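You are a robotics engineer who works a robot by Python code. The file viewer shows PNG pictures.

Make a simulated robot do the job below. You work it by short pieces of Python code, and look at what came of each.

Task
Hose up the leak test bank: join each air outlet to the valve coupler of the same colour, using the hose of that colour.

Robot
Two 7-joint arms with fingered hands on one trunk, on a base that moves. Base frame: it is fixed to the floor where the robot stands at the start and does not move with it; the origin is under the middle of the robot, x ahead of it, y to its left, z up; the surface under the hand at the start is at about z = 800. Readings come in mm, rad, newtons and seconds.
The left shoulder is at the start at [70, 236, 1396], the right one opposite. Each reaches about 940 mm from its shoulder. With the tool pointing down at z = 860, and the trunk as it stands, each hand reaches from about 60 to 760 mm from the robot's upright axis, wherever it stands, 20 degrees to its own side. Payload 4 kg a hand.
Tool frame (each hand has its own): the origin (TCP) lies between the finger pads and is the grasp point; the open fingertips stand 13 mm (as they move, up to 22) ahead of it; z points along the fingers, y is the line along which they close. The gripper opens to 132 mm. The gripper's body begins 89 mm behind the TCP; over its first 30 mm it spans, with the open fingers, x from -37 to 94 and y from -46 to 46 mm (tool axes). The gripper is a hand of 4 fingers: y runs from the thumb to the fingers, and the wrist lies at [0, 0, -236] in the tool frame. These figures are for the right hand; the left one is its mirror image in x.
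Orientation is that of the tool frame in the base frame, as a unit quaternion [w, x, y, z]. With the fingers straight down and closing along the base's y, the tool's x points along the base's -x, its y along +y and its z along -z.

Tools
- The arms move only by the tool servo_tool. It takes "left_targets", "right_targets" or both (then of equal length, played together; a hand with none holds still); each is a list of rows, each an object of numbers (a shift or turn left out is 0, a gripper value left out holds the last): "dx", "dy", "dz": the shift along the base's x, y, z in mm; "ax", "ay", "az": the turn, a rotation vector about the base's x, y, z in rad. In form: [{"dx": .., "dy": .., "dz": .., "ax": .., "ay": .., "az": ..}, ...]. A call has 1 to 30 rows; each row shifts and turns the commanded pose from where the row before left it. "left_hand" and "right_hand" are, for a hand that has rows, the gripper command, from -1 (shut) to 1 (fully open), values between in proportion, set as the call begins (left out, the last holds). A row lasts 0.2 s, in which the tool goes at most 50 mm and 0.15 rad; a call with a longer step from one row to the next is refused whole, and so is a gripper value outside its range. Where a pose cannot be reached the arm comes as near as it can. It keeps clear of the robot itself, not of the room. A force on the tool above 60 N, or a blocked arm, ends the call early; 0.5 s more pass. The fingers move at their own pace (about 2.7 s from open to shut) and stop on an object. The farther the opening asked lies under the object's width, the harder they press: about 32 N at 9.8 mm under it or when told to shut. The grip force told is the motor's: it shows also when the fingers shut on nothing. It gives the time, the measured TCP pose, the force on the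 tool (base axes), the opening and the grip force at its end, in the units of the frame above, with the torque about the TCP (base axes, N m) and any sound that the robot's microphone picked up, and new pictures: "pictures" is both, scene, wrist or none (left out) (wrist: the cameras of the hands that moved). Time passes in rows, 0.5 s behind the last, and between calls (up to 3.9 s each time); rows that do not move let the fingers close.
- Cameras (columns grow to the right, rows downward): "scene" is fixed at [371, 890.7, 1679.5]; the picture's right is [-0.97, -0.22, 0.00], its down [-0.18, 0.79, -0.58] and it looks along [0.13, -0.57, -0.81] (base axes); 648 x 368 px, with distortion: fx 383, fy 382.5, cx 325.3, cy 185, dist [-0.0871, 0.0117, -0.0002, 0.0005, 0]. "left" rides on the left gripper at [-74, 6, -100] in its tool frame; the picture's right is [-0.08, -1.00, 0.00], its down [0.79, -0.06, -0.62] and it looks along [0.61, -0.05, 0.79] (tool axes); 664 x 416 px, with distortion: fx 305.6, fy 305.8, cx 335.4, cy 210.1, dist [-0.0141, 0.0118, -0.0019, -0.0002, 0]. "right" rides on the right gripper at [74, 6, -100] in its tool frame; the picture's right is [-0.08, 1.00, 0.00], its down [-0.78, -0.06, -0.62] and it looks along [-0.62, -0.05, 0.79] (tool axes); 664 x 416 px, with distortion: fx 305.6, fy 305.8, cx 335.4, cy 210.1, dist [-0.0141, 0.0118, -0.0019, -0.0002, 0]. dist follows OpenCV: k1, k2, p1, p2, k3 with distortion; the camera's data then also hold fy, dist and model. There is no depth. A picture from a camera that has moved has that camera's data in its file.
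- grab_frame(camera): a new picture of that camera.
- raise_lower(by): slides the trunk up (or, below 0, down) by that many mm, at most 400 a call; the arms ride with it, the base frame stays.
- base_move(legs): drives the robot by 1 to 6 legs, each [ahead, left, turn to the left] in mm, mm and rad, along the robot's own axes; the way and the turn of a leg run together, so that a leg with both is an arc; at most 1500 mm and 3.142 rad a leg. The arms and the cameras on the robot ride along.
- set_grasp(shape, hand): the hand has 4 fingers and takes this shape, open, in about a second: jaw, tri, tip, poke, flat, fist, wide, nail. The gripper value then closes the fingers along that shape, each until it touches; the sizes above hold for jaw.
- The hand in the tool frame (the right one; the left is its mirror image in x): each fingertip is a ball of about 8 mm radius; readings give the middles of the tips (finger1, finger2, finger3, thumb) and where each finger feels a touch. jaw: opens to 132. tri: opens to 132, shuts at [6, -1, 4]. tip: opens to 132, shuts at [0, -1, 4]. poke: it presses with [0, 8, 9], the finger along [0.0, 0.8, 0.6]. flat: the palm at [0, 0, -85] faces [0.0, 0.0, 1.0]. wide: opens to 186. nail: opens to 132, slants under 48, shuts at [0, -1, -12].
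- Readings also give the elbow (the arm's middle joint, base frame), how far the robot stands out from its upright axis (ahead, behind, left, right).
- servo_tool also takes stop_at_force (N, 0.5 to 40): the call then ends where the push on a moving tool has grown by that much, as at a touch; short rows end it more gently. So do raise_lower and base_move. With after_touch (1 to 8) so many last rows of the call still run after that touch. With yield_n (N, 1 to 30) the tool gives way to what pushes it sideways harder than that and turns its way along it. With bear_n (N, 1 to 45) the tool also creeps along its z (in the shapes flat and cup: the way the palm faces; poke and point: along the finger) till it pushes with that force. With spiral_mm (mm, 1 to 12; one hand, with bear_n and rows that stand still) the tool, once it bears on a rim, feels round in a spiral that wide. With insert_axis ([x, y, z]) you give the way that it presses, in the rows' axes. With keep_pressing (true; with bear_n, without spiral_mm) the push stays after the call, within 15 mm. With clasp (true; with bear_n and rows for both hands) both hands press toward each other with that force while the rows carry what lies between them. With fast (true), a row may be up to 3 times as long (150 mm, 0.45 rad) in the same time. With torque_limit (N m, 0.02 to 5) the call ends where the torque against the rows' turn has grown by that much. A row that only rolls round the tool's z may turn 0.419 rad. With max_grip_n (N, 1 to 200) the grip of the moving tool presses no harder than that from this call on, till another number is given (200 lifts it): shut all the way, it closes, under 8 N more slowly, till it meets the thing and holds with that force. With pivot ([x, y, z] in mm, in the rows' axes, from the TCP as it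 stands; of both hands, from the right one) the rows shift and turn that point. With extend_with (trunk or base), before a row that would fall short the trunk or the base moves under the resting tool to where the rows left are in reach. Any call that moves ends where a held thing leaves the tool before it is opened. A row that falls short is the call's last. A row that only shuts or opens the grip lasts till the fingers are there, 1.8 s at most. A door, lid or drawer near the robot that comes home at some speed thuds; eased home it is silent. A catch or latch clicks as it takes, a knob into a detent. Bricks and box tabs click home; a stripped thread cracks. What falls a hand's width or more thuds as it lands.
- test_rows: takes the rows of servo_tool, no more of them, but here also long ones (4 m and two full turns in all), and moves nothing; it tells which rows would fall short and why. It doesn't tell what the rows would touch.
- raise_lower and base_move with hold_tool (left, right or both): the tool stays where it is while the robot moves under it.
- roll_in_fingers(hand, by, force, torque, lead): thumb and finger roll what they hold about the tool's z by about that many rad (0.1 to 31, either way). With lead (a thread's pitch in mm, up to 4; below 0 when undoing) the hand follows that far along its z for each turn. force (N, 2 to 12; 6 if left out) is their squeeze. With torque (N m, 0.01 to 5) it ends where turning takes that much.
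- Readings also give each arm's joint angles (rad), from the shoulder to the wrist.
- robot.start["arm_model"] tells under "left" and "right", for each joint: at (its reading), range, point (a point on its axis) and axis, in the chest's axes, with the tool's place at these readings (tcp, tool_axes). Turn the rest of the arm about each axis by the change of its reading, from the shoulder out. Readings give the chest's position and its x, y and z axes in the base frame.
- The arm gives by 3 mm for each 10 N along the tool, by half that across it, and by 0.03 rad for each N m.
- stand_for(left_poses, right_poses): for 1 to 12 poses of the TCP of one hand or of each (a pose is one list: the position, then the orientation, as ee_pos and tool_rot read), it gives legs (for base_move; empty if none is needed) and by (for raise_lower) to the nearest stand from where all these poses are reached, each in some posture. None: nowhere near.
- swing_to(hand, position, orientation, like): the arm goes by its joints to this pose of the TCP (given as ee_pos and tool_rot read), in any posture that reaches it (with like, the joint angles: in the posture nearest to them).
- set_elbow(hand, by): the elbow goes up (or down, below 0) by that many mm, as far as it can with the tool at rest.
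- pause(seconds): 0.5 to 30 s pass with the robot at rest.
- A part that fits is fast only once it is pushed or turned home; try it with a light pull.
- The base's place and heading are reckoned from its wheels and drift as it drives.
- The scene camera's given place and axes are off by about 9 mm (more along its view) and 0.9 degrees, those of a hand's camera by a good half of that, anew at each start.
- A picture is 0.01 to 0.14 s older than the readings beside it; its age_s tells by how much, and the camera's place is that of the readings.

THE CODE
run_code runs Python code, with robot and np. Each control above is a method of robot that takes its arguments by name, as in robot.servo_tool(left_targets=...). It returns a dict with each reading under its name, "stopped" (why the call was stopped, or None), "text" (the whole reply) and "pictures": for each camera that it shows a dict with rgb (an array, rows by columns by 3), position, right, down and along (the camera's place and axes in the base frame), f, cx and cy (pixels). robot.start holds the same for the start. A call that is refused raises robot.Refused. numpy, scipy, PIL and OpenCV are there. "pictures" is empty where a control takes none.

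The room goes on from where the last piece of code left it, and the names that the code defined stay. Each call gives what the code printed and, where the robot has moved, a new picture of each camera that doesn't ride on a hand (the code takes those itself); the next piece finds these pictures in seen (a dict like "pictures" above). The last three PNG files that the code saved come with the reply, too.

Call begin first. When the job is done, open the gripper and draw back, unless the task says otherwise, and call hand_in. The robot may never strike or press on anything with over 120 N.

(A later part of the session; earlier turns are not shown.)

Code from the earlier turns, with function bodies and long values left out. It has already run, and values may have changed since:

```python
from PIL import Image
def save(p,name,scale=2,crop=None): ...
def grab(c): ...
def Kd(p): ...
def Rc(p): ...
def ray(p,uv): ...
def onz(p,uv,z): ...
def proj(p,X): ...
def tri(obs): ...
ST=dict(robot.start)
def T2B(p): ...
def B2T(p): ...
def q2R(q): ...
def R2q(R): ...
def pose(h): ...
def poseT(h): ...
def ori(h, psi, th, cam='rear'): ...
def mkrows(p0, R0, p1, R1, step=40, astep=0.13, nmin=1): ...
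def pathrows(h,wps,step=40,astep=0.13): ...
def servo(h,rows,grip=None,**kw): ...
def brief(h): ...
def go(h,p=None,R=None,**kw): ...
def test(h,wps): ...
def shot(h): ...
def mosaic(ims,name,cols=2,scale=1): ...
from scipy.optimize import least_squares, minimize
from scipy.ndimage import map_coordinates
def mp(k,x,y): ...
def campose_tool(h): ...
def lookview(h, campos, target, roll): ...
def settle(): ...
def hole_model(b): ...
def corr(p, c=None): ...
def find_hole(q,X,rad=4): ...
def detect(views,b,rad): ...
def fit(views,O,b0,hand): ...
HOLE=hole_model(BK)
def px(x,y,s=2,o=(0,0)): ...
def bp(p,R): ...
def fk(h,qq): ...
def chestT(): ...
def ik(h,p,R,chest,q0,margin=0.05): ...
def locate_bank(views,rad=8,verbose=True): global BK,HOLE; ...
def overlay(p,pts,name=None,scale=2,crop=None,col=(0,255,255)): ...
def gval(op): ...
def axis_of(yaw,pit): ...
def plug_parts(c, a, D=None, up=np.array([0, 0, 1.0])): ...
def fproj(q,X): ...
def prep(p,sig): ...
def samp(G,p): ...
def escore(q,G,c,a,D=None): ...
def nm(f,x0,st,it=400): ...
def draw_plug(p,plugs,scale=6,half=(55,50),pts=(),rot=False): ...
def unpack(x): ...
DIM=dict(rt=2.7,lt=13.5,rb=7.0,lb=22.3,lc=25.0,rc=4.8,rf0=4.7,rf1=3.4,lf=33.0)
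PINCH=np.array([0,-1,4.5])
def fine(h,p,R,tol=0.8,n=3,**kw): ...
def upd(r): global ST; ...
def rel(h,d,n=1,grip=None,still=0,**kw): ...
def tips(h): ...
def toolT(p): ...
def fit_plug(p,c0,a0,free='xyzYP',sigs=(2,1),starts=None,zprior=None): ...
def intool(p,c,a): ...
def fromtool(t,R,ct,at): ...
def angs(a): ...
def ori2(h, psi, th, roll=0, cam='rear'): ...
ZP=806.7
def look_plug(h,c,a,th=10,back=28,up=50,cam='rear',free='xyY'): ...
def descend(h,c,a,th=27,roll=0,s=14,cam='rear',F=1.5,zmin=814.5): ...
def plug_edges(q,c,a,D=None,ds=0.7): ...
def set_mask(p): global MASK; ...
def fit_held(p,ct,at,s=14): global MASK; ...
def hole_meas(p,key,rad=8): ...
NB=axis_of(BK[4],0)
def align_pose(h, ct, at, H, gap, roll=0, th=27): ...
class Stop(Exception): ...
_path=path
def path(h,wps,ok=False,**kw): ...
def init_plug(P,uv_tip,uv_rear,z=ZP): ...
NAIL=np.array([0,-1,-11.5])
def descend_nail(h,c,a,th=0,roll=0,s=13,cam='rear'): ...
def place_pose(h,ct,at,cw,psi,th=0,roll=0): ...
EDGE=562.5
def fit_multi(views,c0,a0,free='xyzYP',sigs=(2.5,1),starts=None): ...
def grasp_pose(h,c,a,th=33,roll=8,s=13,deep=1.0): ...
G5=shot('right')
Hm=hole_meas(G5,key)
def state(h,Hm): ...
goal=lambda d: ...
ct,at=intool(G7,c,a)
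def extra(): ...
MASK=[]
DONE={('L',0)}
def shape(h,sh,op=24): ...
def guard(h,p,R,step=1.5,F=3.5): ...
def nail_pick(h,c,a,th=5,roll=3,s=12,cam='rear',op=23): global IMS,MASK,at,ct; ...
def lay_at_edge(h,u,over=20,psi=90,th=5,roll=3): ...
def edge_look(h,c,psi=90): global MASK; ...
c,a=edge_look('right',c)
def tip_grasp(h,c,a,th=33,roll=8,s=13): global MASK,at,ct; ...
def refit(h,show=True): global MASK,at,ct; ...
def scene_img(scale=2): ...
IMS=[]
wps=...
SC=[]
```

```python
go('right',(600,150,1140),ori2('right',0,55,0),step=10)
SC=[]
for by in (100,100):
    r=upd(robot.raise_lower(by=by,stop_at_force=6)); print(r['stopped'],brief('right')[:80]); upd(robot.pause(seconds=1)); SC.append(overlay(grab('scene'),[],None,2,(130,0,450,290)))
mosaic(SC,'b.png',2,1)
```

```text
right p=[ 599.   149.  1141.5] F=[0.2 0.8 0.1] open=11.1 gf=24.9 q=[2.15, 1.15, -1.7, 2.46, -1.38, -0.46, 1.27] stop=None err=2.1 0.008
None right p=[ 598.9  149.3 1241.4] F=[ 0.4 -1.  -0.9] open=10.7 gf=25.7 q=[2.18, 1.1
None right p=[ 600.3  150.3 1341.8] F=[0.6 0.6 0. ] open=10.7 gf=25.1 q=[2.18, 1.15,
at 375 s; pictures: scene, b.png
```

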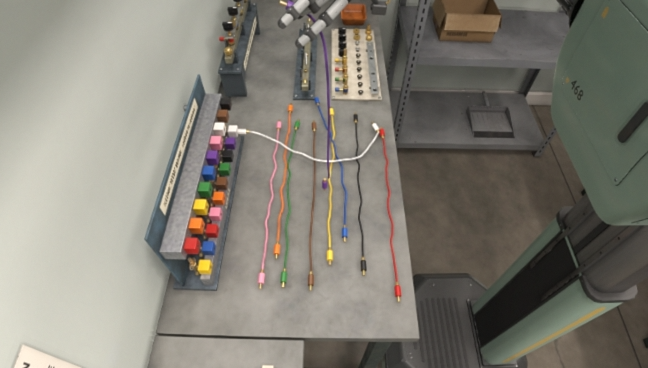

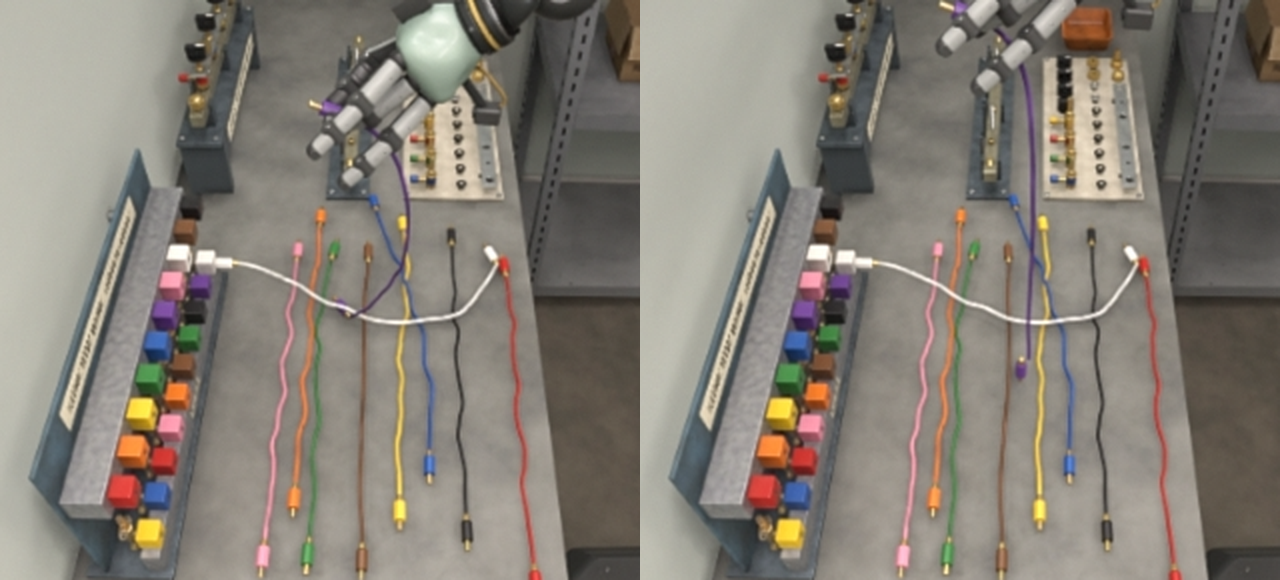

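```python
upd(robot.pause(seconds=2))
S=grab('scene'); a1=overlay(S,[],None,10,(300,155,350,205))
Lp=shot('left'); Rp=shot('right')
mosaic([a1,Rp['rgb'],Lp['rgb']],'a.png',3,0.9); print(poseT('left')[0])
```

```text
[ 479.3  797.2 1249.4]
at 381 s; pictures: scene, a.png
```

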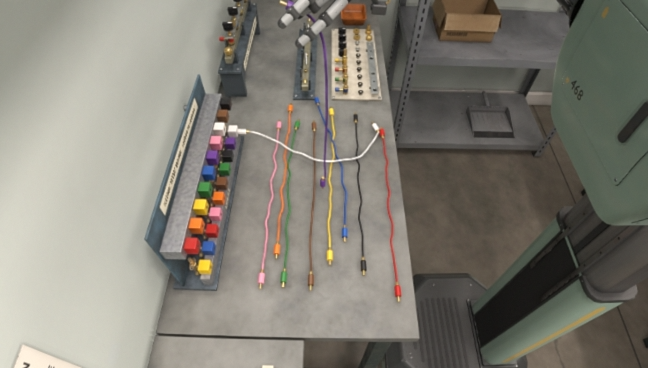

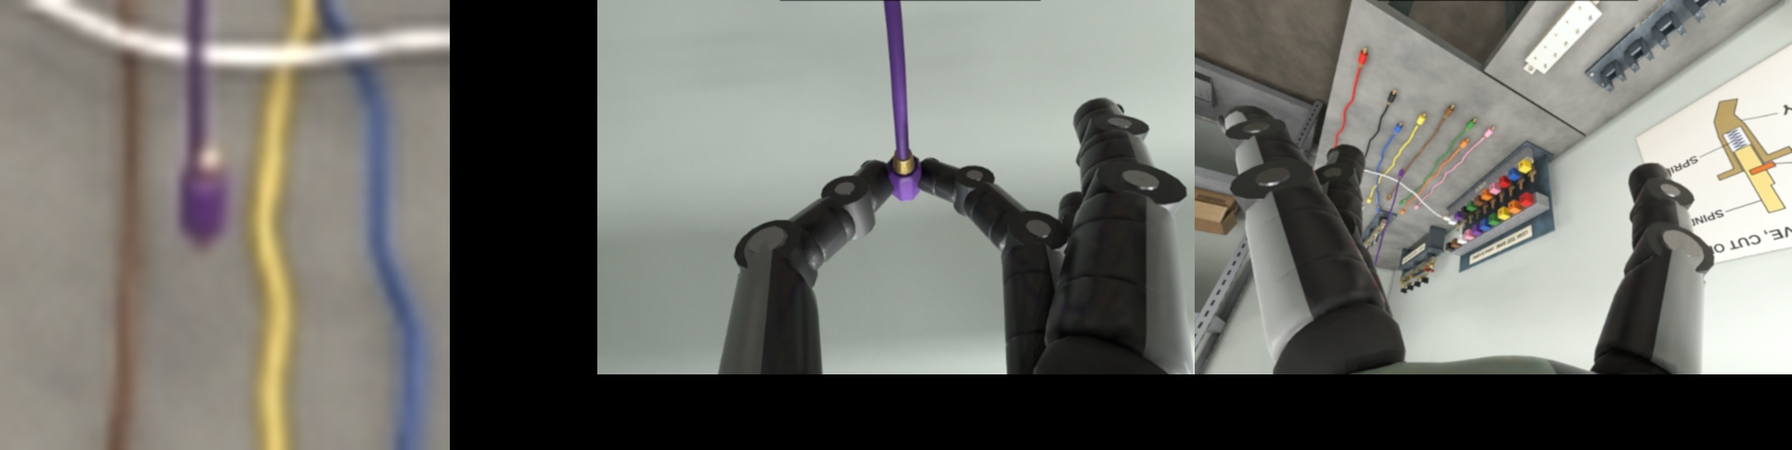

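```python
p,R=lookview('left',(520,480,1000),(555,150,870),0); print(p,test('left',[(p,R)]).split('\n')[0])
go('left',p,R); settle(); Lp=shot('left')
Image.fromarray(overlay(Lp,[],None,5,(230,120,440,300))[::-1,::-1]).save('a.png')
```

```text
[532.1 366.  951.3] left hand would fall short: row 2 (row 2: joint 1, 2 at its end (1 is at the shoulder); short by 158.0 mm and 0.157 rad; another posture of the arm reaches the last pose; with extend_with the robot looks for a place from which the rows are in reach)
left p=[ 516.4  494.6 1044. ] F=[-0.8  0.3  0.2] open=131.0 gf=0.0 q=[-1.16, 2.55, 0.65, 2.09, -0.35, -0.01, -0.06] stop=None err=159.3 0.160
at 389 s; pictures: scene, a.png
```

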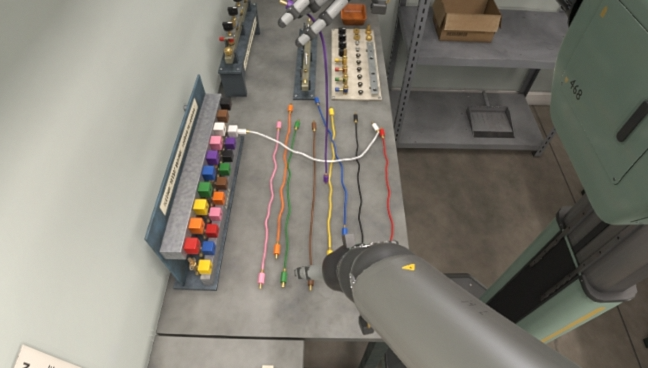

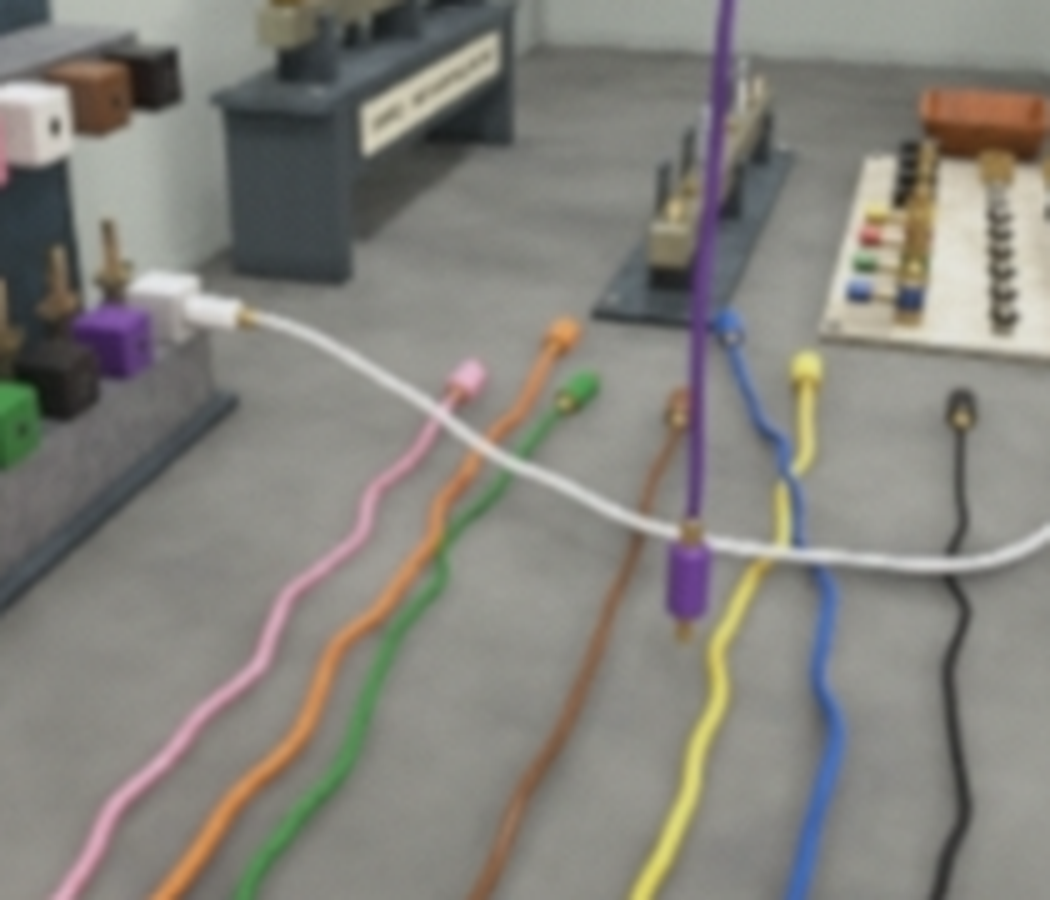

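```python
def path(h,wps,ok=False,check=True,**kw):
    if check:
        rows,_,_=pathrows(h,wps,step=150,astep=0.4)
        t=robot.test_rows(**{h+'_targets':[{k:float(v) for k,v in r.items()} for r in rows]})['text']
        if not t.startswith('every'):
            import re
            m=re.search(r'short by ([\d.]+) mm and ([\d.]+) rad',t)
            if not m or float(m.group(1))>3 or float(m.group(2))>0.03: raise Stop(t.split('\n')[0])
    r=_path(h,wps,**kw)
    if r['stopped'] and not ok: raise Stop(r['stopped'])
    return r
go('left',(480,800,1250),ori('left',-60,20),check=False)
IMS=[]; refit('right')
print(chestT()[0])
ch=chestT()
for v in (35,130,230,330,420):
    out=[]
    for u,z,psi,th in [(385,1330,0,15),(385,1200,0,15),(385,1100,0,15),(340,1330,45,20),(340,1200,45,20),(300,1330,90,30),(300,1200,90,30),(300,1100,90,30)]:
        out.append(round(ik('right',(u,v,z),ori2('right',psi,th),ch,np.array([1.7,0.5,-2,2,-1,0,1.4-np.radians(psi)]),0.05)[1]))
    print(v,out)
```

```text
left p=[ 479.3  800.4 1246.5] F=[-0.7  0.1 -1.1] open=131.0 gf=0.1 q=[0.11, 1.92, 0.04, 2.12, -1.15, 0.52, -0.35] stop=None err=3.6 0.007
held [ 612.6  149.  1344.7] [-1.1 25.2] 4.44 [ 0.   0.2 -1.2  3.   0.3] in tool [2.5 0.2 2.1] tilt 29.5
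[  54.1  416.3 1419.7]
35 [77, 51, 16, 115, 88, 129, 0, 0]
130 [27, 51, 42, 54, 62, 13, 28, 11]
230 [24, 50, 41, 54, 81, 47, 62, 42]
330 [0, 22, 12, 38, 65, 49, 67, 49]
420 [0, 0, 0, 5, 27, 27, 45, 30]
at 397 s; pictures: scene
```

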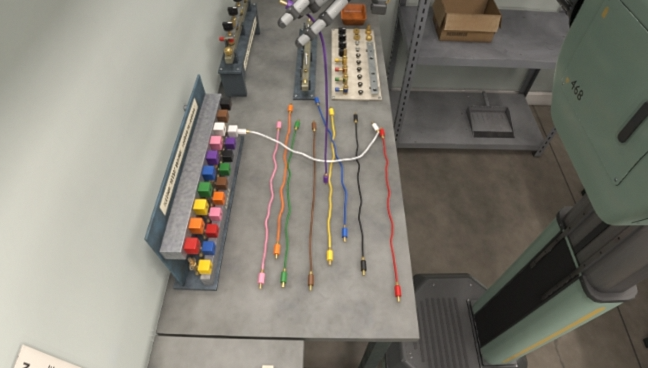

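```python
def bmove(a,l=0,t=0):
    r=upd(robot.base_move(legs=[[float(a),float(l),float(t)]]))
    if r['stopped']: raise Stop(r['stopped'])
def trunk(z):
    by=z-chestT()[0][2]
    if abs(by)>8:
        r=upd(robot.raise_lower(by=float(by)))
        if r['stopped']: raise Stop(r['stopped'])
def home_base(u=54,v=418):
    cp,cR=chestT(); hd=np.arctan2(cR[1,0],cR[0,0]); d=cR.T@np.array([u-cp[0],v-cp[1],0]); bmove(d[0],d[1],-hd if abs(hd)>0.012 else 0)
def lay_lane(v):
    global SC
    go('right',(600,v,1340),ori2('right',0,50,0),step=12,quiet=True)
    bmove(-255); upd(robot.pause(seconds=1.5)); SC.append(scene_img(1.6))
    trunk(1220); SC.append(scene_img(1.6))
    bmove(100); t,R=poseT('right'); go('right',(t[0]+20,v,1020),ori2('right',0,40,0),step=20,quiet=True)
    home_base(); SC.append(scene_img(1.6))
    go('right',(715,v,895),ori2('right',0,30,10),step=20,quiet=True); SC.append(scene_img(1.6)); print(chestT()[0],ST['robot x, y, heading'],poseT('right')[0])
SC=[]; lay_lane(HOLE['L',1][1]); mosaic(SC,'b.png',2,1)
```

```text
[  52.4  416.1 1224.4] [-39.7, 413.7, 0.218] [714.7  36.1 894.5]
at 419 s; pictures: scene, b.png
```

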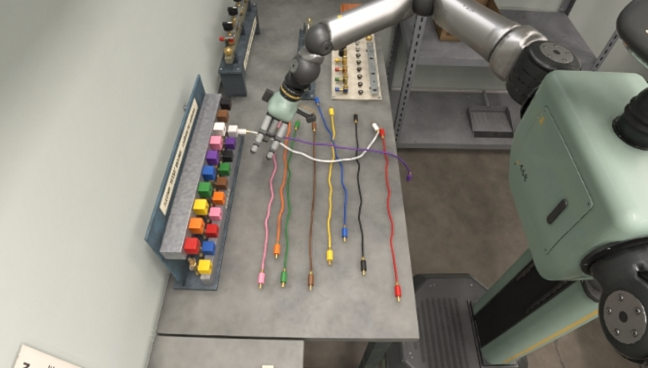

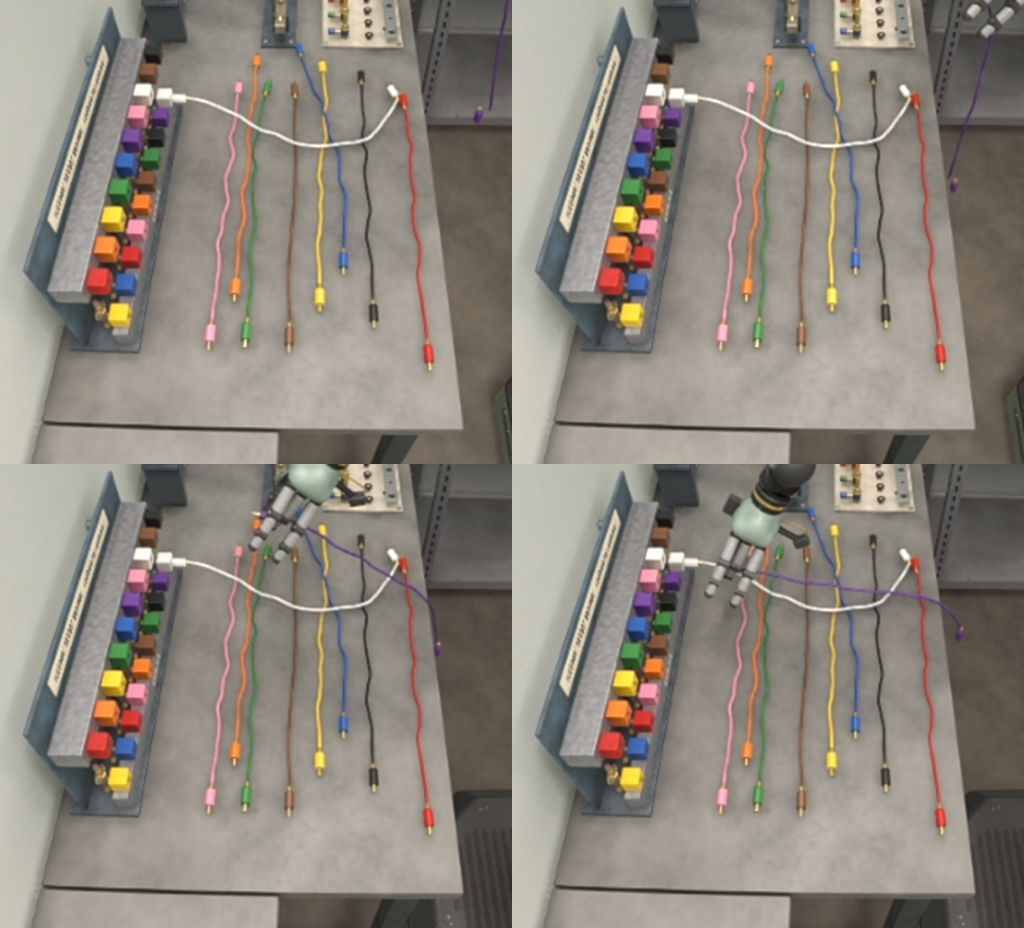

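```python
def line_up(h,key,roll=12,th=30,gap=18):
    global Hm,KEY
    KEY=key; p,R=align_pose(h,ct,at,HOLE[key],gap,roll=roll,th=th)
    go(h,p+[-22,0,6],R,step=20,quiet=True); G,c,a=refit(h,False)
    p,R=align_pose(h,ct,at,HOLE[key],gap,roll=roll,th=th); fine(h,p,R,step=8,stop_at_force=5,tol=1.0); settle()
    G,c,a=refit(h,False); Hm=hole_meas(G,key,12); print('hole',Hm,'model',HOLE[key],'tool tilt',np.degrees(np.arccos(-poseT(h)[1][2,2])).round(1))
    set_mask(G); IMS.append(draw_plug(G,[(c,a)],4,pts=[HOLE[key]]+([] if Hm is None else [Hm]))); MASK.clear()
    if Hm is None or np.linalg.norm(Hm-HOLE[key])>6: raise Stop('hole not found')
def depth(h):
    t,R=poseT(h); c,a=fromtool(t,R,ct,at); return (c+a*DIM['lt']-Hm)@NB
def Fax(h): return -(B2T(ST.get(h+'_mean force',ST[h+'_contact_force']))@NB)
def heard(): return [l for l in ST['text'].split('\n') if l.startswith('heard')]
def push_in(h,fmax=20):
    snap=False; t,R=poseT(h); goal=lambda d: Hm+NB*d-R@(ct+at*DIM['lt'])
    fine(h,goal(-4.5),R,tol=0.6,step=4,stop_at_force=5,ok=True); print(state(h,Hm))
    r=servo(h,[{}]*3,bear_n=11,spiral_mm=3,insert_axis=[float(v) for v in T2B(NB)]); snap|=bool(heard())
    print('spiral',state(h,Hm),extra())
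    if depth(h)<1.5: raise Stop('not in')
    return seat(h,fmax,snap)
def seat(h,fmax=20,snap=False):
    log=[]
    for i in range(16):
        rel(h,NB*1.5,1,still=2); log.append((round(depth(h),1),round(Fax(h),1),*heard())); snap|=any('snap' in x for x in heard())
        if Fax(h)>(17 if snap else fmax): break
    print('push',[tuple(float(x) if not isinstance(x,str) else x for x in l) for l in log])
    if not snap: raise Stop('no snap')
    d0=depth(h)
    for i in range(14):
        rel(h,-NB*(3 if Fax(h)>6 else 1.3),1,still=2)
        if Fax(h)<-3.5: break
    print('pull',round(Fax(h),1),'N, moved',round(depth(h)-d0,1))
    if Fax(h)>-3 or depth(h)-d0<-2.5: raise Stop('not held')
    rel(h,NB*1.5,1,still=1); DONE.add(KEY)
def release(h,op=20):
    servo(h,[{}]*4,gval(op)); t,R=poseT(h); r=guard(h,t-R[:,2]*14,R,step=4,F=5); print('released',ST[h+'_opening'],tips(h),r['stopped'])
    if r['stopped']: raise Stop('retreat')
    go(h,t-R[:,2]*50+[-10,0,5],step=15,quiet=True)
IMS=[]; line_up('right',('L',1)); push_in('right'); G,c,a=refit('right'); release('right'); settle(); IMS.append(overlay(shot('right'),[],None,2,(220,60,440,260))); mosaic(IMS,'a.png',3,1)
```

```text
held [756.7  33.8 868.8] [-2.8  1. ] 2.63 [ 0.5 -0.2  0.9 -2.1  1. ] in tool [ 1.4 -0.1  2. ] tilt 28.0
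held [777.2  35.5 860.9] [-0.6 -0.1] 2.46 [ 0.3  0.5 -0.1  0.3 -0.1] in tool [1.3 0.4 2.3] tilt 28.2
hole [808.   38.1 862.1] model [808.   35.1 861.5] tool tilt 31.0
depth -4.1 side [0.1 2.4] F=[-0.1  0.5 -0.4] open 10.6 gf 25.0 stop=None []
spiral depth 7.6 side [ 0.9 -1.8] F=[-4.9  0.3 -0.1] open 10.6 gf 24.4 stop=None [] ['the right tool went since the first touch: [4.8, 1.8, -1.8]']
push [(7.8, 7.0), (8.1, 9.6), (8.7, 13.0), (9.0, 15.6), (8.1, 19.1), (8.3, 21.2)]
Traceback (most recent call last):
  File "code48", line 39, in <module>
    IMS=[]; line_up('right',('L',1)); push_in('right'); G,c,a=refit('right'); release('right'); settle(); IMS.append(overlay(shot('right'),[],None,2,(220,60,440,260))); mosaic(IMS,'a.png',3,1)
                                      ~~~~~~~^^^^^^^^^
  File "code48", line 20, in push_in
    return seat(h,fmax,snap)
  File "code48", line 27, in seat
    if not snap: raise Stop('no snap')
                 ^^^^^^^^^^^^^^^^^^^^^
Stop: no snap
at 453 s; pictures: scene
```

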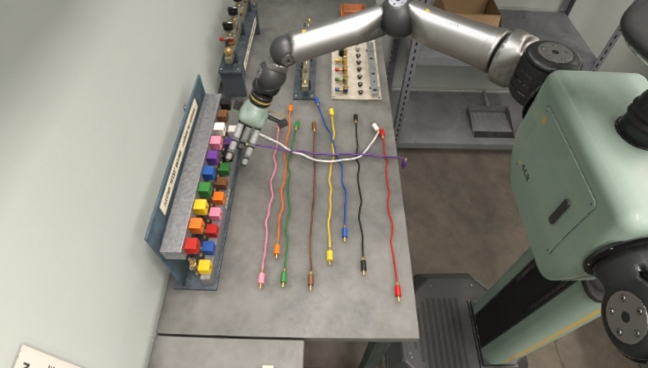

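```python
print(state('right',Hm),ST['right_touch'],ST['right_wrist_torque'],ST['right_fingertips'])
G,c,a=refit('right'); IMS.append(overlay(G,[],None,1,(100,0,560,400))); mosaic(IMS,'a.png',3,1)
```

```text
depth 8.3 side [-0.1 -3.7] F=[-21.2  -2.9   6. ] open 11.0 gf 24.9 stop=None [] [None, [0.0, 7.7, 3.1], None, [-0.9, -6.2, 2.7]] [0.0, 0.03, -0.01] [[22.8, 80.0, 3.2], [-0.6, 13.3, 4.7], [-23.0, 87.2, 0.6], [0.2, -11.9, 3.1]]
held [802.4  38.5 860.3] [-0.5  3.3] 2.75 [-0.5  0.7  0.2  0.   4.5] in tool [1.4 1.1 1.8] tilt 23.8
at 453 s; pictures: a.png
```

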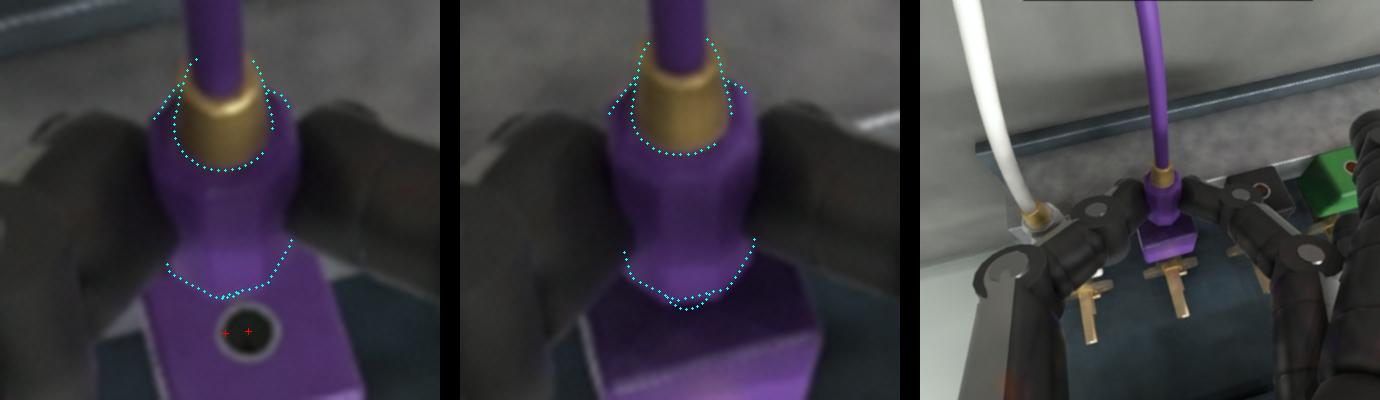

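```python
def Fvec(h): return B2T(ST.get(h+'_mean force',ST[h+'_contact_force']))
def step_comply(h,d,gain=0.22):
    F=Fvec(h); Fl=F-NB*(F@NB); Fl=np.sign(Fl)*np.maximum(np.abs(Fl)-0.4,0); c=np.clip(Fl*gain,-1.2,1.2)
    rel(h,NB*d+c,1,still=3)
def seat(h,fmax=20,snap=False):
    log=[]
    for i in range(24):
        F=Fvec(h); lat=np.linalg.norm(F[1:])
        step_comply(h,1.3 if lat<2.5 else 0.3); F=Fvec(h); log.append(f"{depth(h):.1f}:{Fax(h):.0f},{F[1]:.0f},{F[2]:.0f}"+('SNAP' if heard() else '')); snap|=any('snap' in x for x in heard())
        if Fax(h)>(17 if snap else fmax): break
    print('push',' '.join(log))
    if not snap: raise Stop('no snap')
    d0=depth(h)
    for i in range(14):
        step_comply(h,-(3 if Fax(h)>6 else 1.3))
        if Fax(h)<-3.5: break
    print('pull',round(Fax(h),1),'N, moved',round(depth(h)-d0,1))
    if Fax(h)>-3 or depth(h)-d0<-2.5: raise Stop('not held')
    step_comply(h,1.5); DONE.add(KEY)
for i in range(5):
    step_comply('right',-1.5); print(state('right',Hm),heard())
seat('right',22)
IMS=[];G,c,a=refit('right'); release('right'); settle(); IMS.append(overlay(shot('right'),[],None,2,(220,60,440,260))); mosaic(IMS,'a.png',3,1)
```

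```text
depth 11.7 side [-0.1  1. ] F=[-13.7  -3.4   3.8] open 10.9 gf 24.5 stop=None ['heard: snap'] ['heard: snap']
depth 11.6 side [-0.1  1.4] F=[-10.   -1.7   1.4] open 10.9 gf 25.0 stop=None [] []
depth 10.9 side [0.3 1.7] F=[-5.3 -1.9  0.2] open 10.8 gf 25.2 stop=None [] []
depth 10.8 side [0.1 1.9] F=[-2.4 -0.9 -0.2] open 10.7 gf 25.3 stop=None [] []
depth 10.6 side [0.1 2. ] F=[ 0.7 -0.9 -0.8] open 10.6 gf 25.1 stop=None [] []
push 10.8:1,-1,2 10.9:3,-1,1 11.2:7,-0,3 11.2:8,-0,2 11.3:9,-1,3 11.4:9,-1,1 12.3:11,-0,1 12.6:14,0,0 13.2:18,1,1 13.3:20,1,1 13.4:22,1,1
Traceback (most recent call last):
  File "code50", line 23, in <module>
    seat('right',22)
    ~~~~^^^^^^^^^^^^
  File "code50", line 13, in seat
    if not snap: raise Stop('no snap')
                 ^^^^^^^^^^^^^^^^^^^^^
Stop: no snap
at 468 s; pictures: scene
```

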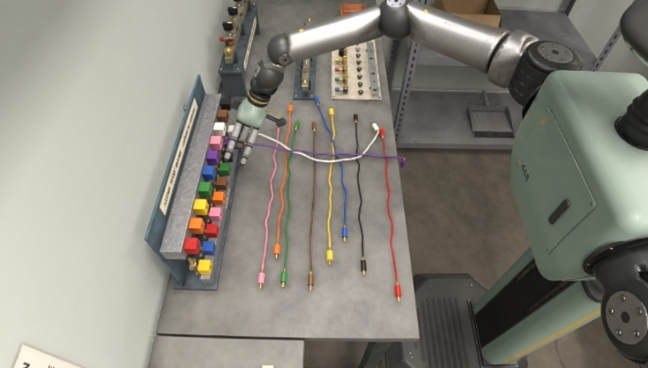

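```python
def pull_test(h):
    d0=depth(h)
    for i in range(14):
        step_comply(h,-(3 if Fax(h)>6 else 1.3))
        if Fax(h)<-3.5: break
    print('pull',round(Fax(h),1),'N, moved',round(depth(h)-d0,1),'depth',round(depth(h),1))
    if Fax(h)>-3 or depth(h)-d0<-3.2: raise Stop('not held')
    step_comply(h,1.5); DONE.add(KEY)
def seat(h,fmax=20,snap=False):
    log=[]
    for i in range(24):
        F=Fvec(h); lat=np.linalg.norm(F[1:])
        step_comply(h,1.3 if lat<2.5 else 0.3); F=Fvec(h); log.append(f"{depth(h):.1f}:{Fax(h):.0f},{F[1]:.0f},{F[2]:.0f}"+('SNAP' if heard() else '')); snap|=any('snap' in x for x in heard())
        if Fax(h)>(16 if snap else fmax): break
    print('push',' '.join(log))
    if not snap: raise Stop('no snap')
    pull_test(h)
pull_test('right')
IMS=[];G,c,a=refit('right'); release('right'); settle(); IMS.append(overlay(shot('right'),[],None,2,(220,60,440,260))); mosaic(IMS,'a.png',3,1)
```

```text
pull -5.7 N, moved -3.5 depth 9.9
Traceback (most recent call last):
  File "code51", line 19, in <module>
    pull_test('right')
    ~~~~~~~~~^^^^^^^^^
  File "code51", line 8, in pull_test
    if Fax(h)>-3 or depth(h)-d0<-3.2: raise Stop('not held')
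                                      ^^^^^^^^^^^^^^^^^^^^^^
Stop: not held
at 474 s; pictures: scene
```

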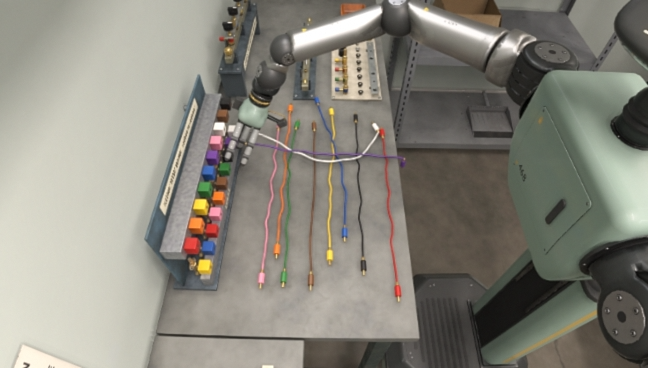

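```python
Ga=shot('right'); log=[]
for i in range(10):
    step_comply('right',1.5); log.append(f"{depth('right'):.1f}:{Fax('right'):.0f}"+('SNAP' if heard() else ''))
    if Fax('right')>15: break
print(log); Gb=shot('right')
mosaic([overlay(G,[],None,7,(295,160,385,260)) for G in (Ga,Gb)],'a.png')
```

```text
['10.0:-4', '10.3:-1', '12.2:2', '12.3:5', '12.6:8', '12.2:12', '12.4:14', '12.5:16']
at 481 s; pictures: scene, a.png
```

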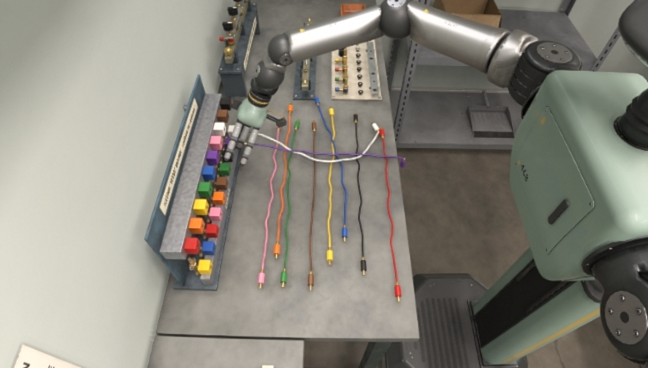

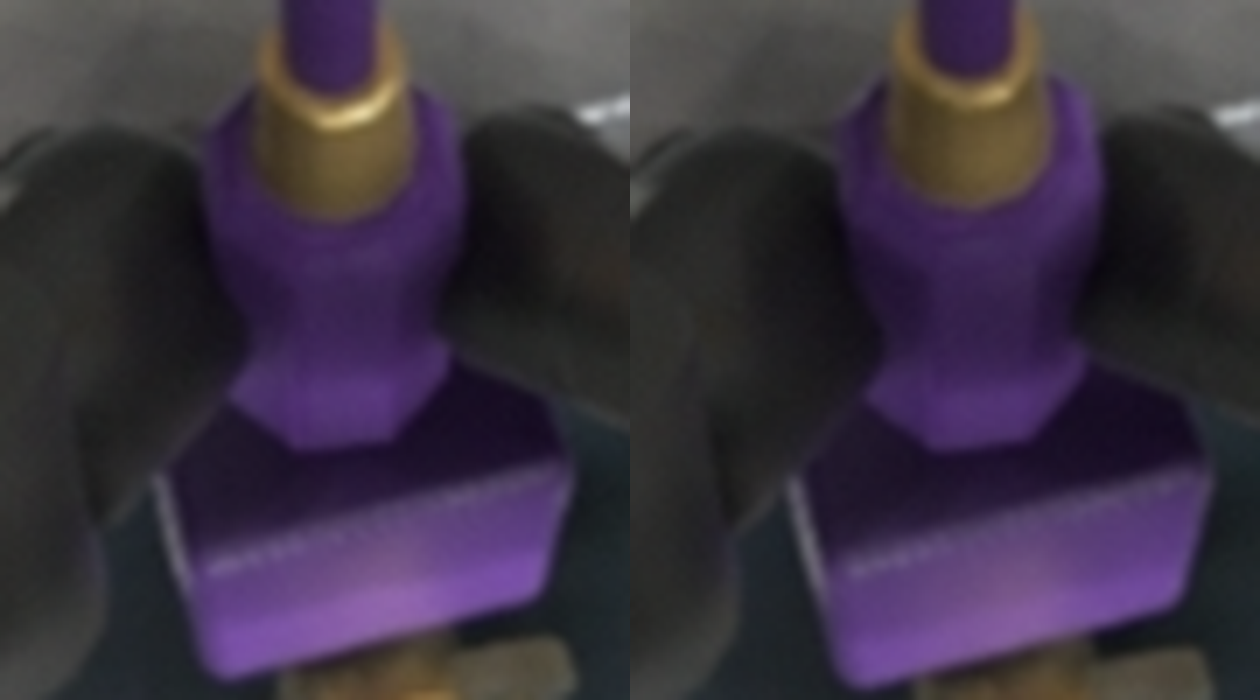

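```python
def pull_test(h):
    d0=depth(h)
    for i in range(14):
        step_comply(h,-(3 if Fax(h)>6 else 1.3))
        if Fax(h)<-3.5: break
    print('pull',round(Fax(h),1),'N, moved',round(depth(h)-d0,1),'depth',round(depth(h),1))
    if Fax(h)>-3 or depth(h)-d0<-4.5: raise Stop('not held')
    step_comply(h,1.5); DONE.add(KEY)
while Fax('right')>2.5: step_comply('right',-2.2)
DONE.add(('L',1)); release('right'); settle(); im=overlay(shot('right'),[],None,2,(220,60,440,260))
def lay_at_edge(h,u,over=20,psi=90,th=0,roll=10):
    p,R=place_pose(h,ct,at,(u,EDGE+over,807.3),psi,th,roll)
    go(h,p+[0,0,14],R,quiet=True,step=20); r=guard(h,p+[0,0,3],R,F=3.5)
    t,R=poseT(h); c,a=fromtool(t,R,ct,at); print('laid at',c,angs(a),str(ST['stopped'])[:20])
    servo(h,[{}]*5,gval(26)); rel(h,(0,0,40),2); c[2]=807; return c
path('right',[((660,100,950),ori('right',0,15)),((480,330,900),ori('right',80,8))],quiet=True)
nail_pick('right',np.array([451,404,ZP]),axis_of(np.radians(90),0),th=5,roll=5)
c=lay_at_edge('right',455)
c,a=edge_look('right',c)
mosaic([im]+IMS,'a.png',3,0.8)
```

```text
released 19.8 tips [0.6, 17.0, 5.2] [-0.3, -18.2, 3.7] touch None None
plug [449.5 403.2 806.7] [89.6  0. ] 3.73
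pinch at [449.8 392.  810.6] tips [-0.2, 19.2, -10.6] [0.6, -20.5, -12.5] touch [None, None, None, [1.1, -22.3, -2.7]]
open 8.9 gf 14.9 tips [-0.2, 10.8, -11.4] [0.1, -14.8, -13.1] touch [None, [-0.3, 5.7, -12.3], None, [0.5, -7.8, -12.8]]
held [449.  402.9 825.6] [89.9  1.5] 3.12 [-0.3  0.7  0.2  0.1  1.5]
laid at [456.3 581.4 816.2] [90.4 -3.9] stopped in row 5 (ri
plug [455.4 583.2 807. ] [90.1  0. ] 3.66
edge plug [455.3 583.6 806.7] [90.   0.6] 3.22
at 528 s; pictures: scene, a.png
```

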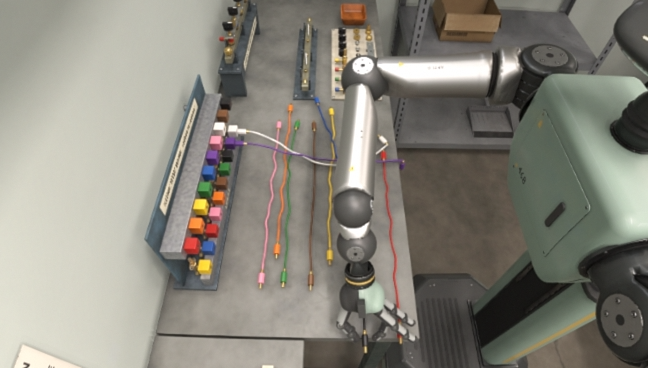

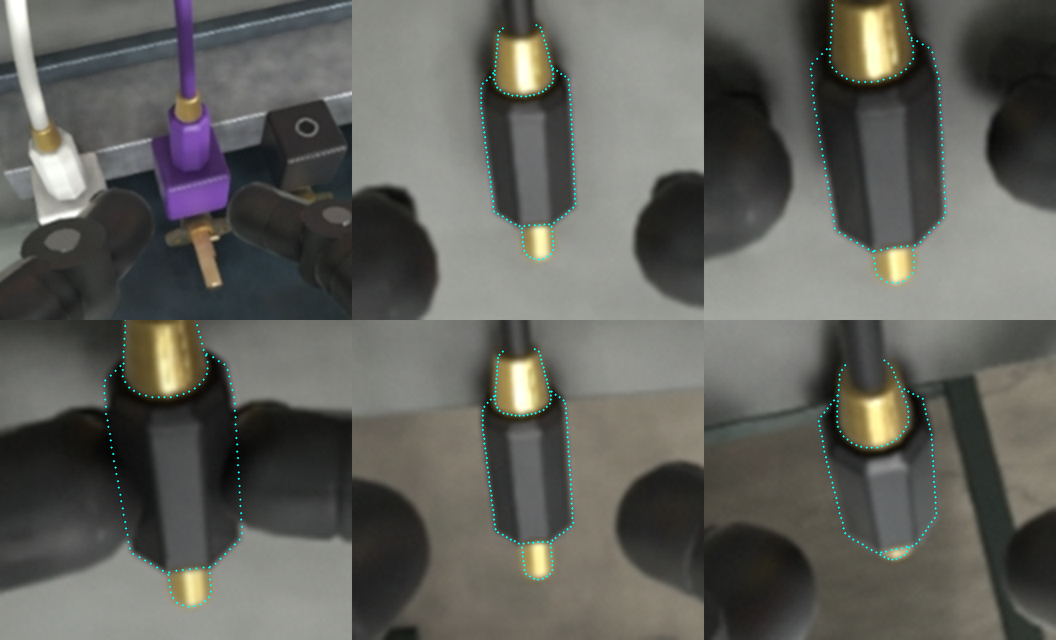

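```python
def lift_out(v):
    # from the edge: up and over, then the trunk
    t,R=poseT('right')
    path('right',[((t[0]+30,540,950),ori2('right',80,40,0)),((600,400,1140),ori2('right',20,50,0))],step=25,astep=0.1,quiet=True); SC.append(scene_img(1.6))
    trunk(1420); SC.append(scene_img(1.6))
IMS=[];SC=[]; tip_grasp('right',c,a,th=35)
lift_out(83); lay_lane(HOLE['L',2][1]); mosaic(SC,'b.png',3,1); mosaic(IMS,'a.png',3,0.7)
```

```text
pre-grasp in tool [-1.5 -2.1  4.8] dp [-0.7 -0.1 -0.1] tips [0.2, 19.6, 4.9] [0.0, -21.4, 2.7] touch [None, None, None, [8.1, -21.0, 3.6]]
open 10.6 gf 25.2 tips [0.2, 10.2, 4.1] [-0.3, -15.4, 3.0] touch [[27.5, 81.2, 7.3], [0.0, 5.1, 3.6], None, [0.9, -10.5, 3.6]]
held [456.2 583.2 830.1] [88.4 -1.2] 2.44 [-0.4  1.1 -0.4 -0.6 -1.3] in tool [-1.   0.1  4.8] tilt 36.2
right p=[ 596.4   81.1 1341.7] F=[ 0.3  0.6 -0.1] open=10.1 gf=11.0 q=[2.31, 1.34, -1.83, 2.35, -1.31, -0.3, 0.97] stop=None err=4.4 0.003
[  54.6  417.7 1218.1] [-38.5, 419.0, 0.217] [714.2  82.3 896.3]
at 567 s; pictures: scene, b.png, a.png
```

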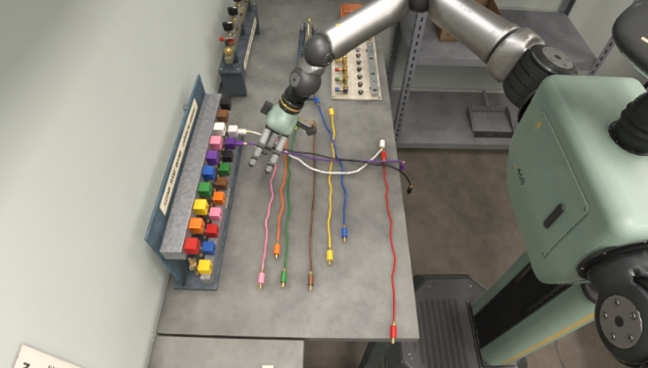

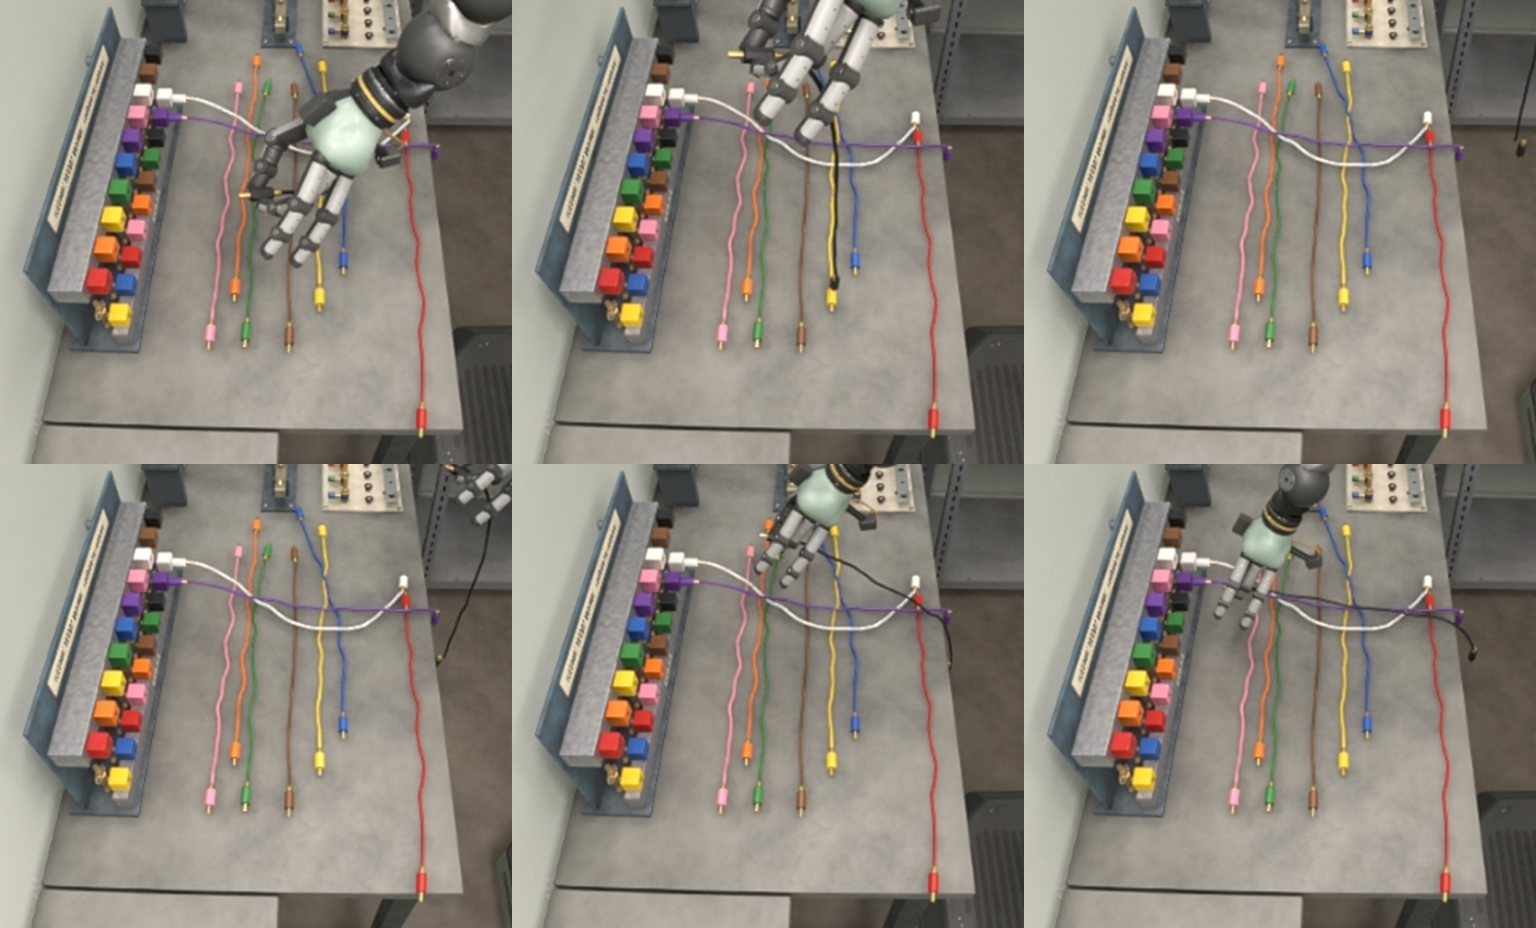

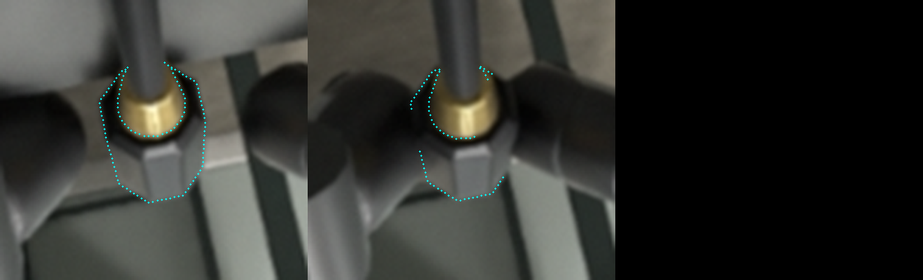

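```python
def tip_grasp(h,c,a,th=33,roll=8,s=13,deep=1.8):
    global ct,at,MASK
    p,R=grasp_pose(h,c,a,th,roll,s,deep=deep); fine(h,p-R[:,2]*0+[0,0,12],R,tol=1.0)
    for i in range(3):
        guard(h,p,R,step=2.5,F=4)
        if np.linalg.norm(poseT(h)[0]-p)<1.0: break
    G1=shot(h); MASK=[]; c1,a1,sc=fit_plug(G1,c,a,'xyY'); ct,at=intool(G1,c1,a1); print('pre-grasp in tool',ct-s*at,'dp',poseT(h)[0]-p,tips(h)); IMS.append(draw_plug(G1,[(c1,a1)],4))
    if np.linalg.norm((ct-s*at-PINCH+[0,0,deep])[[0,2]])>4: raise Stop('off')
    ct=ct+(np.array([0,-1,0])-(ct-s*at))*np.array([0,1,0])
    servo(h,[{}]*7,-1,max_grip_n=12); servo(h,[{}]*2,-1,max_grip_n=25); print('open',ST[h+'_opening'],'gf',ST[h+'_finger_force'],tips(h))
    if not 9<ST[h+'_opening']<15: raise Stop('bad grip')
    go(h,poseT(h)[0]+[0,0,25],step=8,quiet=True); refit(h)
print(brief('right')[:80],tips('right'))
IMS=[]; 
try:
    G,c,a=refit('right'); line_up('right',('L',2))
finally: mosaic(IMS,'a.png',3,1)
```

```text
right p=[714.2  82.3 896.3] F=[ 0.1 -0.   0.2] open=10.3 gf=11.1 q=[1.79, 1.04,  tips [0.1, 10.4, 5.0] [-0.3, -14.8, 3.3] touch [None, [0.4, 6.1, 4.4], None, [0.0, -9.7, 4.6]]
held [729.9  80.6 893.4] [-2.8  0.5] 2.55 [-0.8 -1.6  0.4 -1.7  6.7] in tool [-0.9 -1.6  3.7] tilt 29.3
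held [752.5  83.8 867.1] [0.2 0.7] 2.27 [-0.5  0.8 -0.5  0.9  1. ] in tool [-0.3 -0.8  3.7] tilt 28.5
held [775.7  81.5 862.2] [-0.9 -0.5] 2.28 [-0.5 -1.3  0.4 -0.1 -0.6] in tool [-0.3 -2.   3. ] tilt 29.0
hole None model [808.6  83.1 861.4] tool tilt 31.1
Traceback (most recent call last):
  File "code55", line 17, in <module>
    G,c,a=refit('right'); line_up('right',('L',2))
                          ~~~~~~~^^^^^^^^^^^^^^^^^
  File "code48", line 9, in line_up
    if Hm is None or np.linalg.norm(Hm-HOLE[key])>6: raise Stop('hole not found')
                                                     ^^^^^^^^^^^^^^^^^^^^^^^^^^^^
Stop: hole not found
at 576 s; pictures: scene, a.png
```

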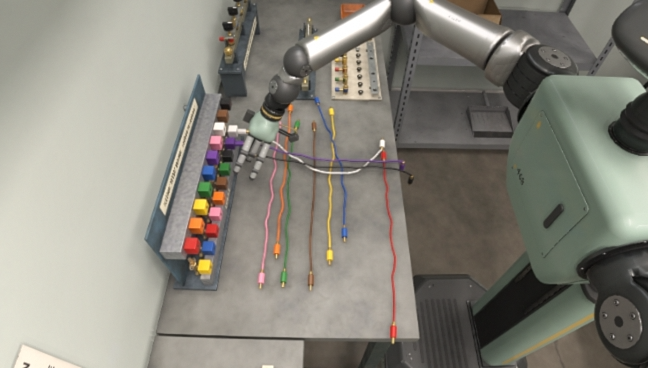

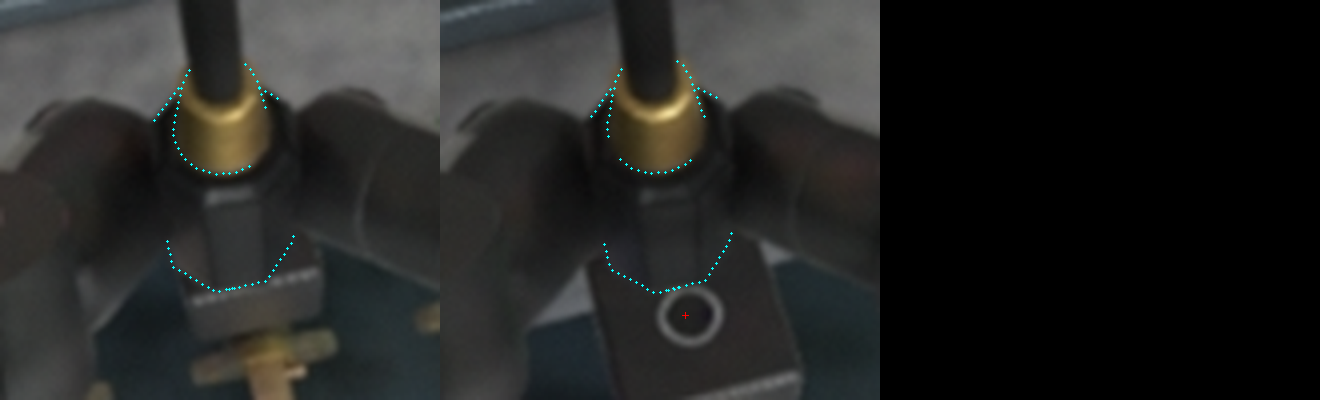

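```python
def find_hole(q,X,rad=4):
    G=q['rgb'].astype(float).mean(2)
    a=np.linspace(0,2*np.pi,24,endpoint=False); circ=np.c_[0*a,np.cos(a),np.sin(a)]
    c=proj(q,X)
    if not(12<c[0]<652 and 12<c[1]<404): return None
    inn=np.vstack([proj(q,X+circ*r) for r in (1.2,2.6)])-c; ring=proj(q,X+circ*4.15)-c
    def sc(d,ret=False):
        i=map_coordinates(G,(inn+c+d)[:,::-1].T,order=1); r=map_coordinates(G,(ring+c+d)[:,::-1].T,order=1)
        if ret: return np.percentile(r,20)-np.percentile(i,80), i.mean()
        return i.mean()-r.mean()+0.7*r.std()+0.5*i.std()
    gr=[(sc(np.array([x,y])),x,y) for x in np.arange(-rad,rad+.1,1) for y in np.arange(-rad,rad+.1,1)]
    _,x,y=min(gr); d=minimize(sc,[x,y],method='Nelder-Mead',options=dict(initial_simplex=[[x,y],[x+.5,y],[x,y+.5]],xatol=.03,fatol=.05)).x
    con,im=sc(d,True)
    return (c+d,con) if con>9 and im<90 else None
G=shot('right'); Hm=hole_meas(G,KEY,10); print(Hm, hole_meas(G5,('L',0),10))
IMS=[]
push_in('right'); G,c,a=refit('right'); release('right'); settle(); IMS.append(overlay(shot('right'),[],None,2,(220,60,440,260))); mosaic(IMS,'a.png',3,1)
```

```text
[808.6  83.7 861.5] [807.5 -13.8 861.6]
depth -3.4 side [-0.7  0.6] F=[ 0.6  0.4 -0.4] open 10.3 gf 10.9 stop=None []
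spiral depth 9.7 side [-0.6 -2.9] F=[-5.   0.2 -0.1] open 9.9 gf 24.7 stop=None [] ['the right tool went since the first touch: [5.4, 0.8, -1.2]']
push 9.8:7,0,3 9.9:9,1,2 10.1:11,1,2 8.8:13,1,2 9.1:15,0,2 14.3:11,-0,1SNAP 14.5:12,-0,1 14.7:15,-0,2 14.6:17,1,1
pull -3.6 N, moved -2.0 depth 12.6
held [807.3  84.6 860.8] [0.2 0.3] 2.35 [-0.1  0.2 -0.8  0.6  1.3] in tool [ 0.5 -1.8  3.4] tilt 27.9
released 21.1 tips [-0.3, 18.7, 4.3] [-0.3, -20.1, 4.4] touch None None
at 615 s; pictures: scene, a.png
```

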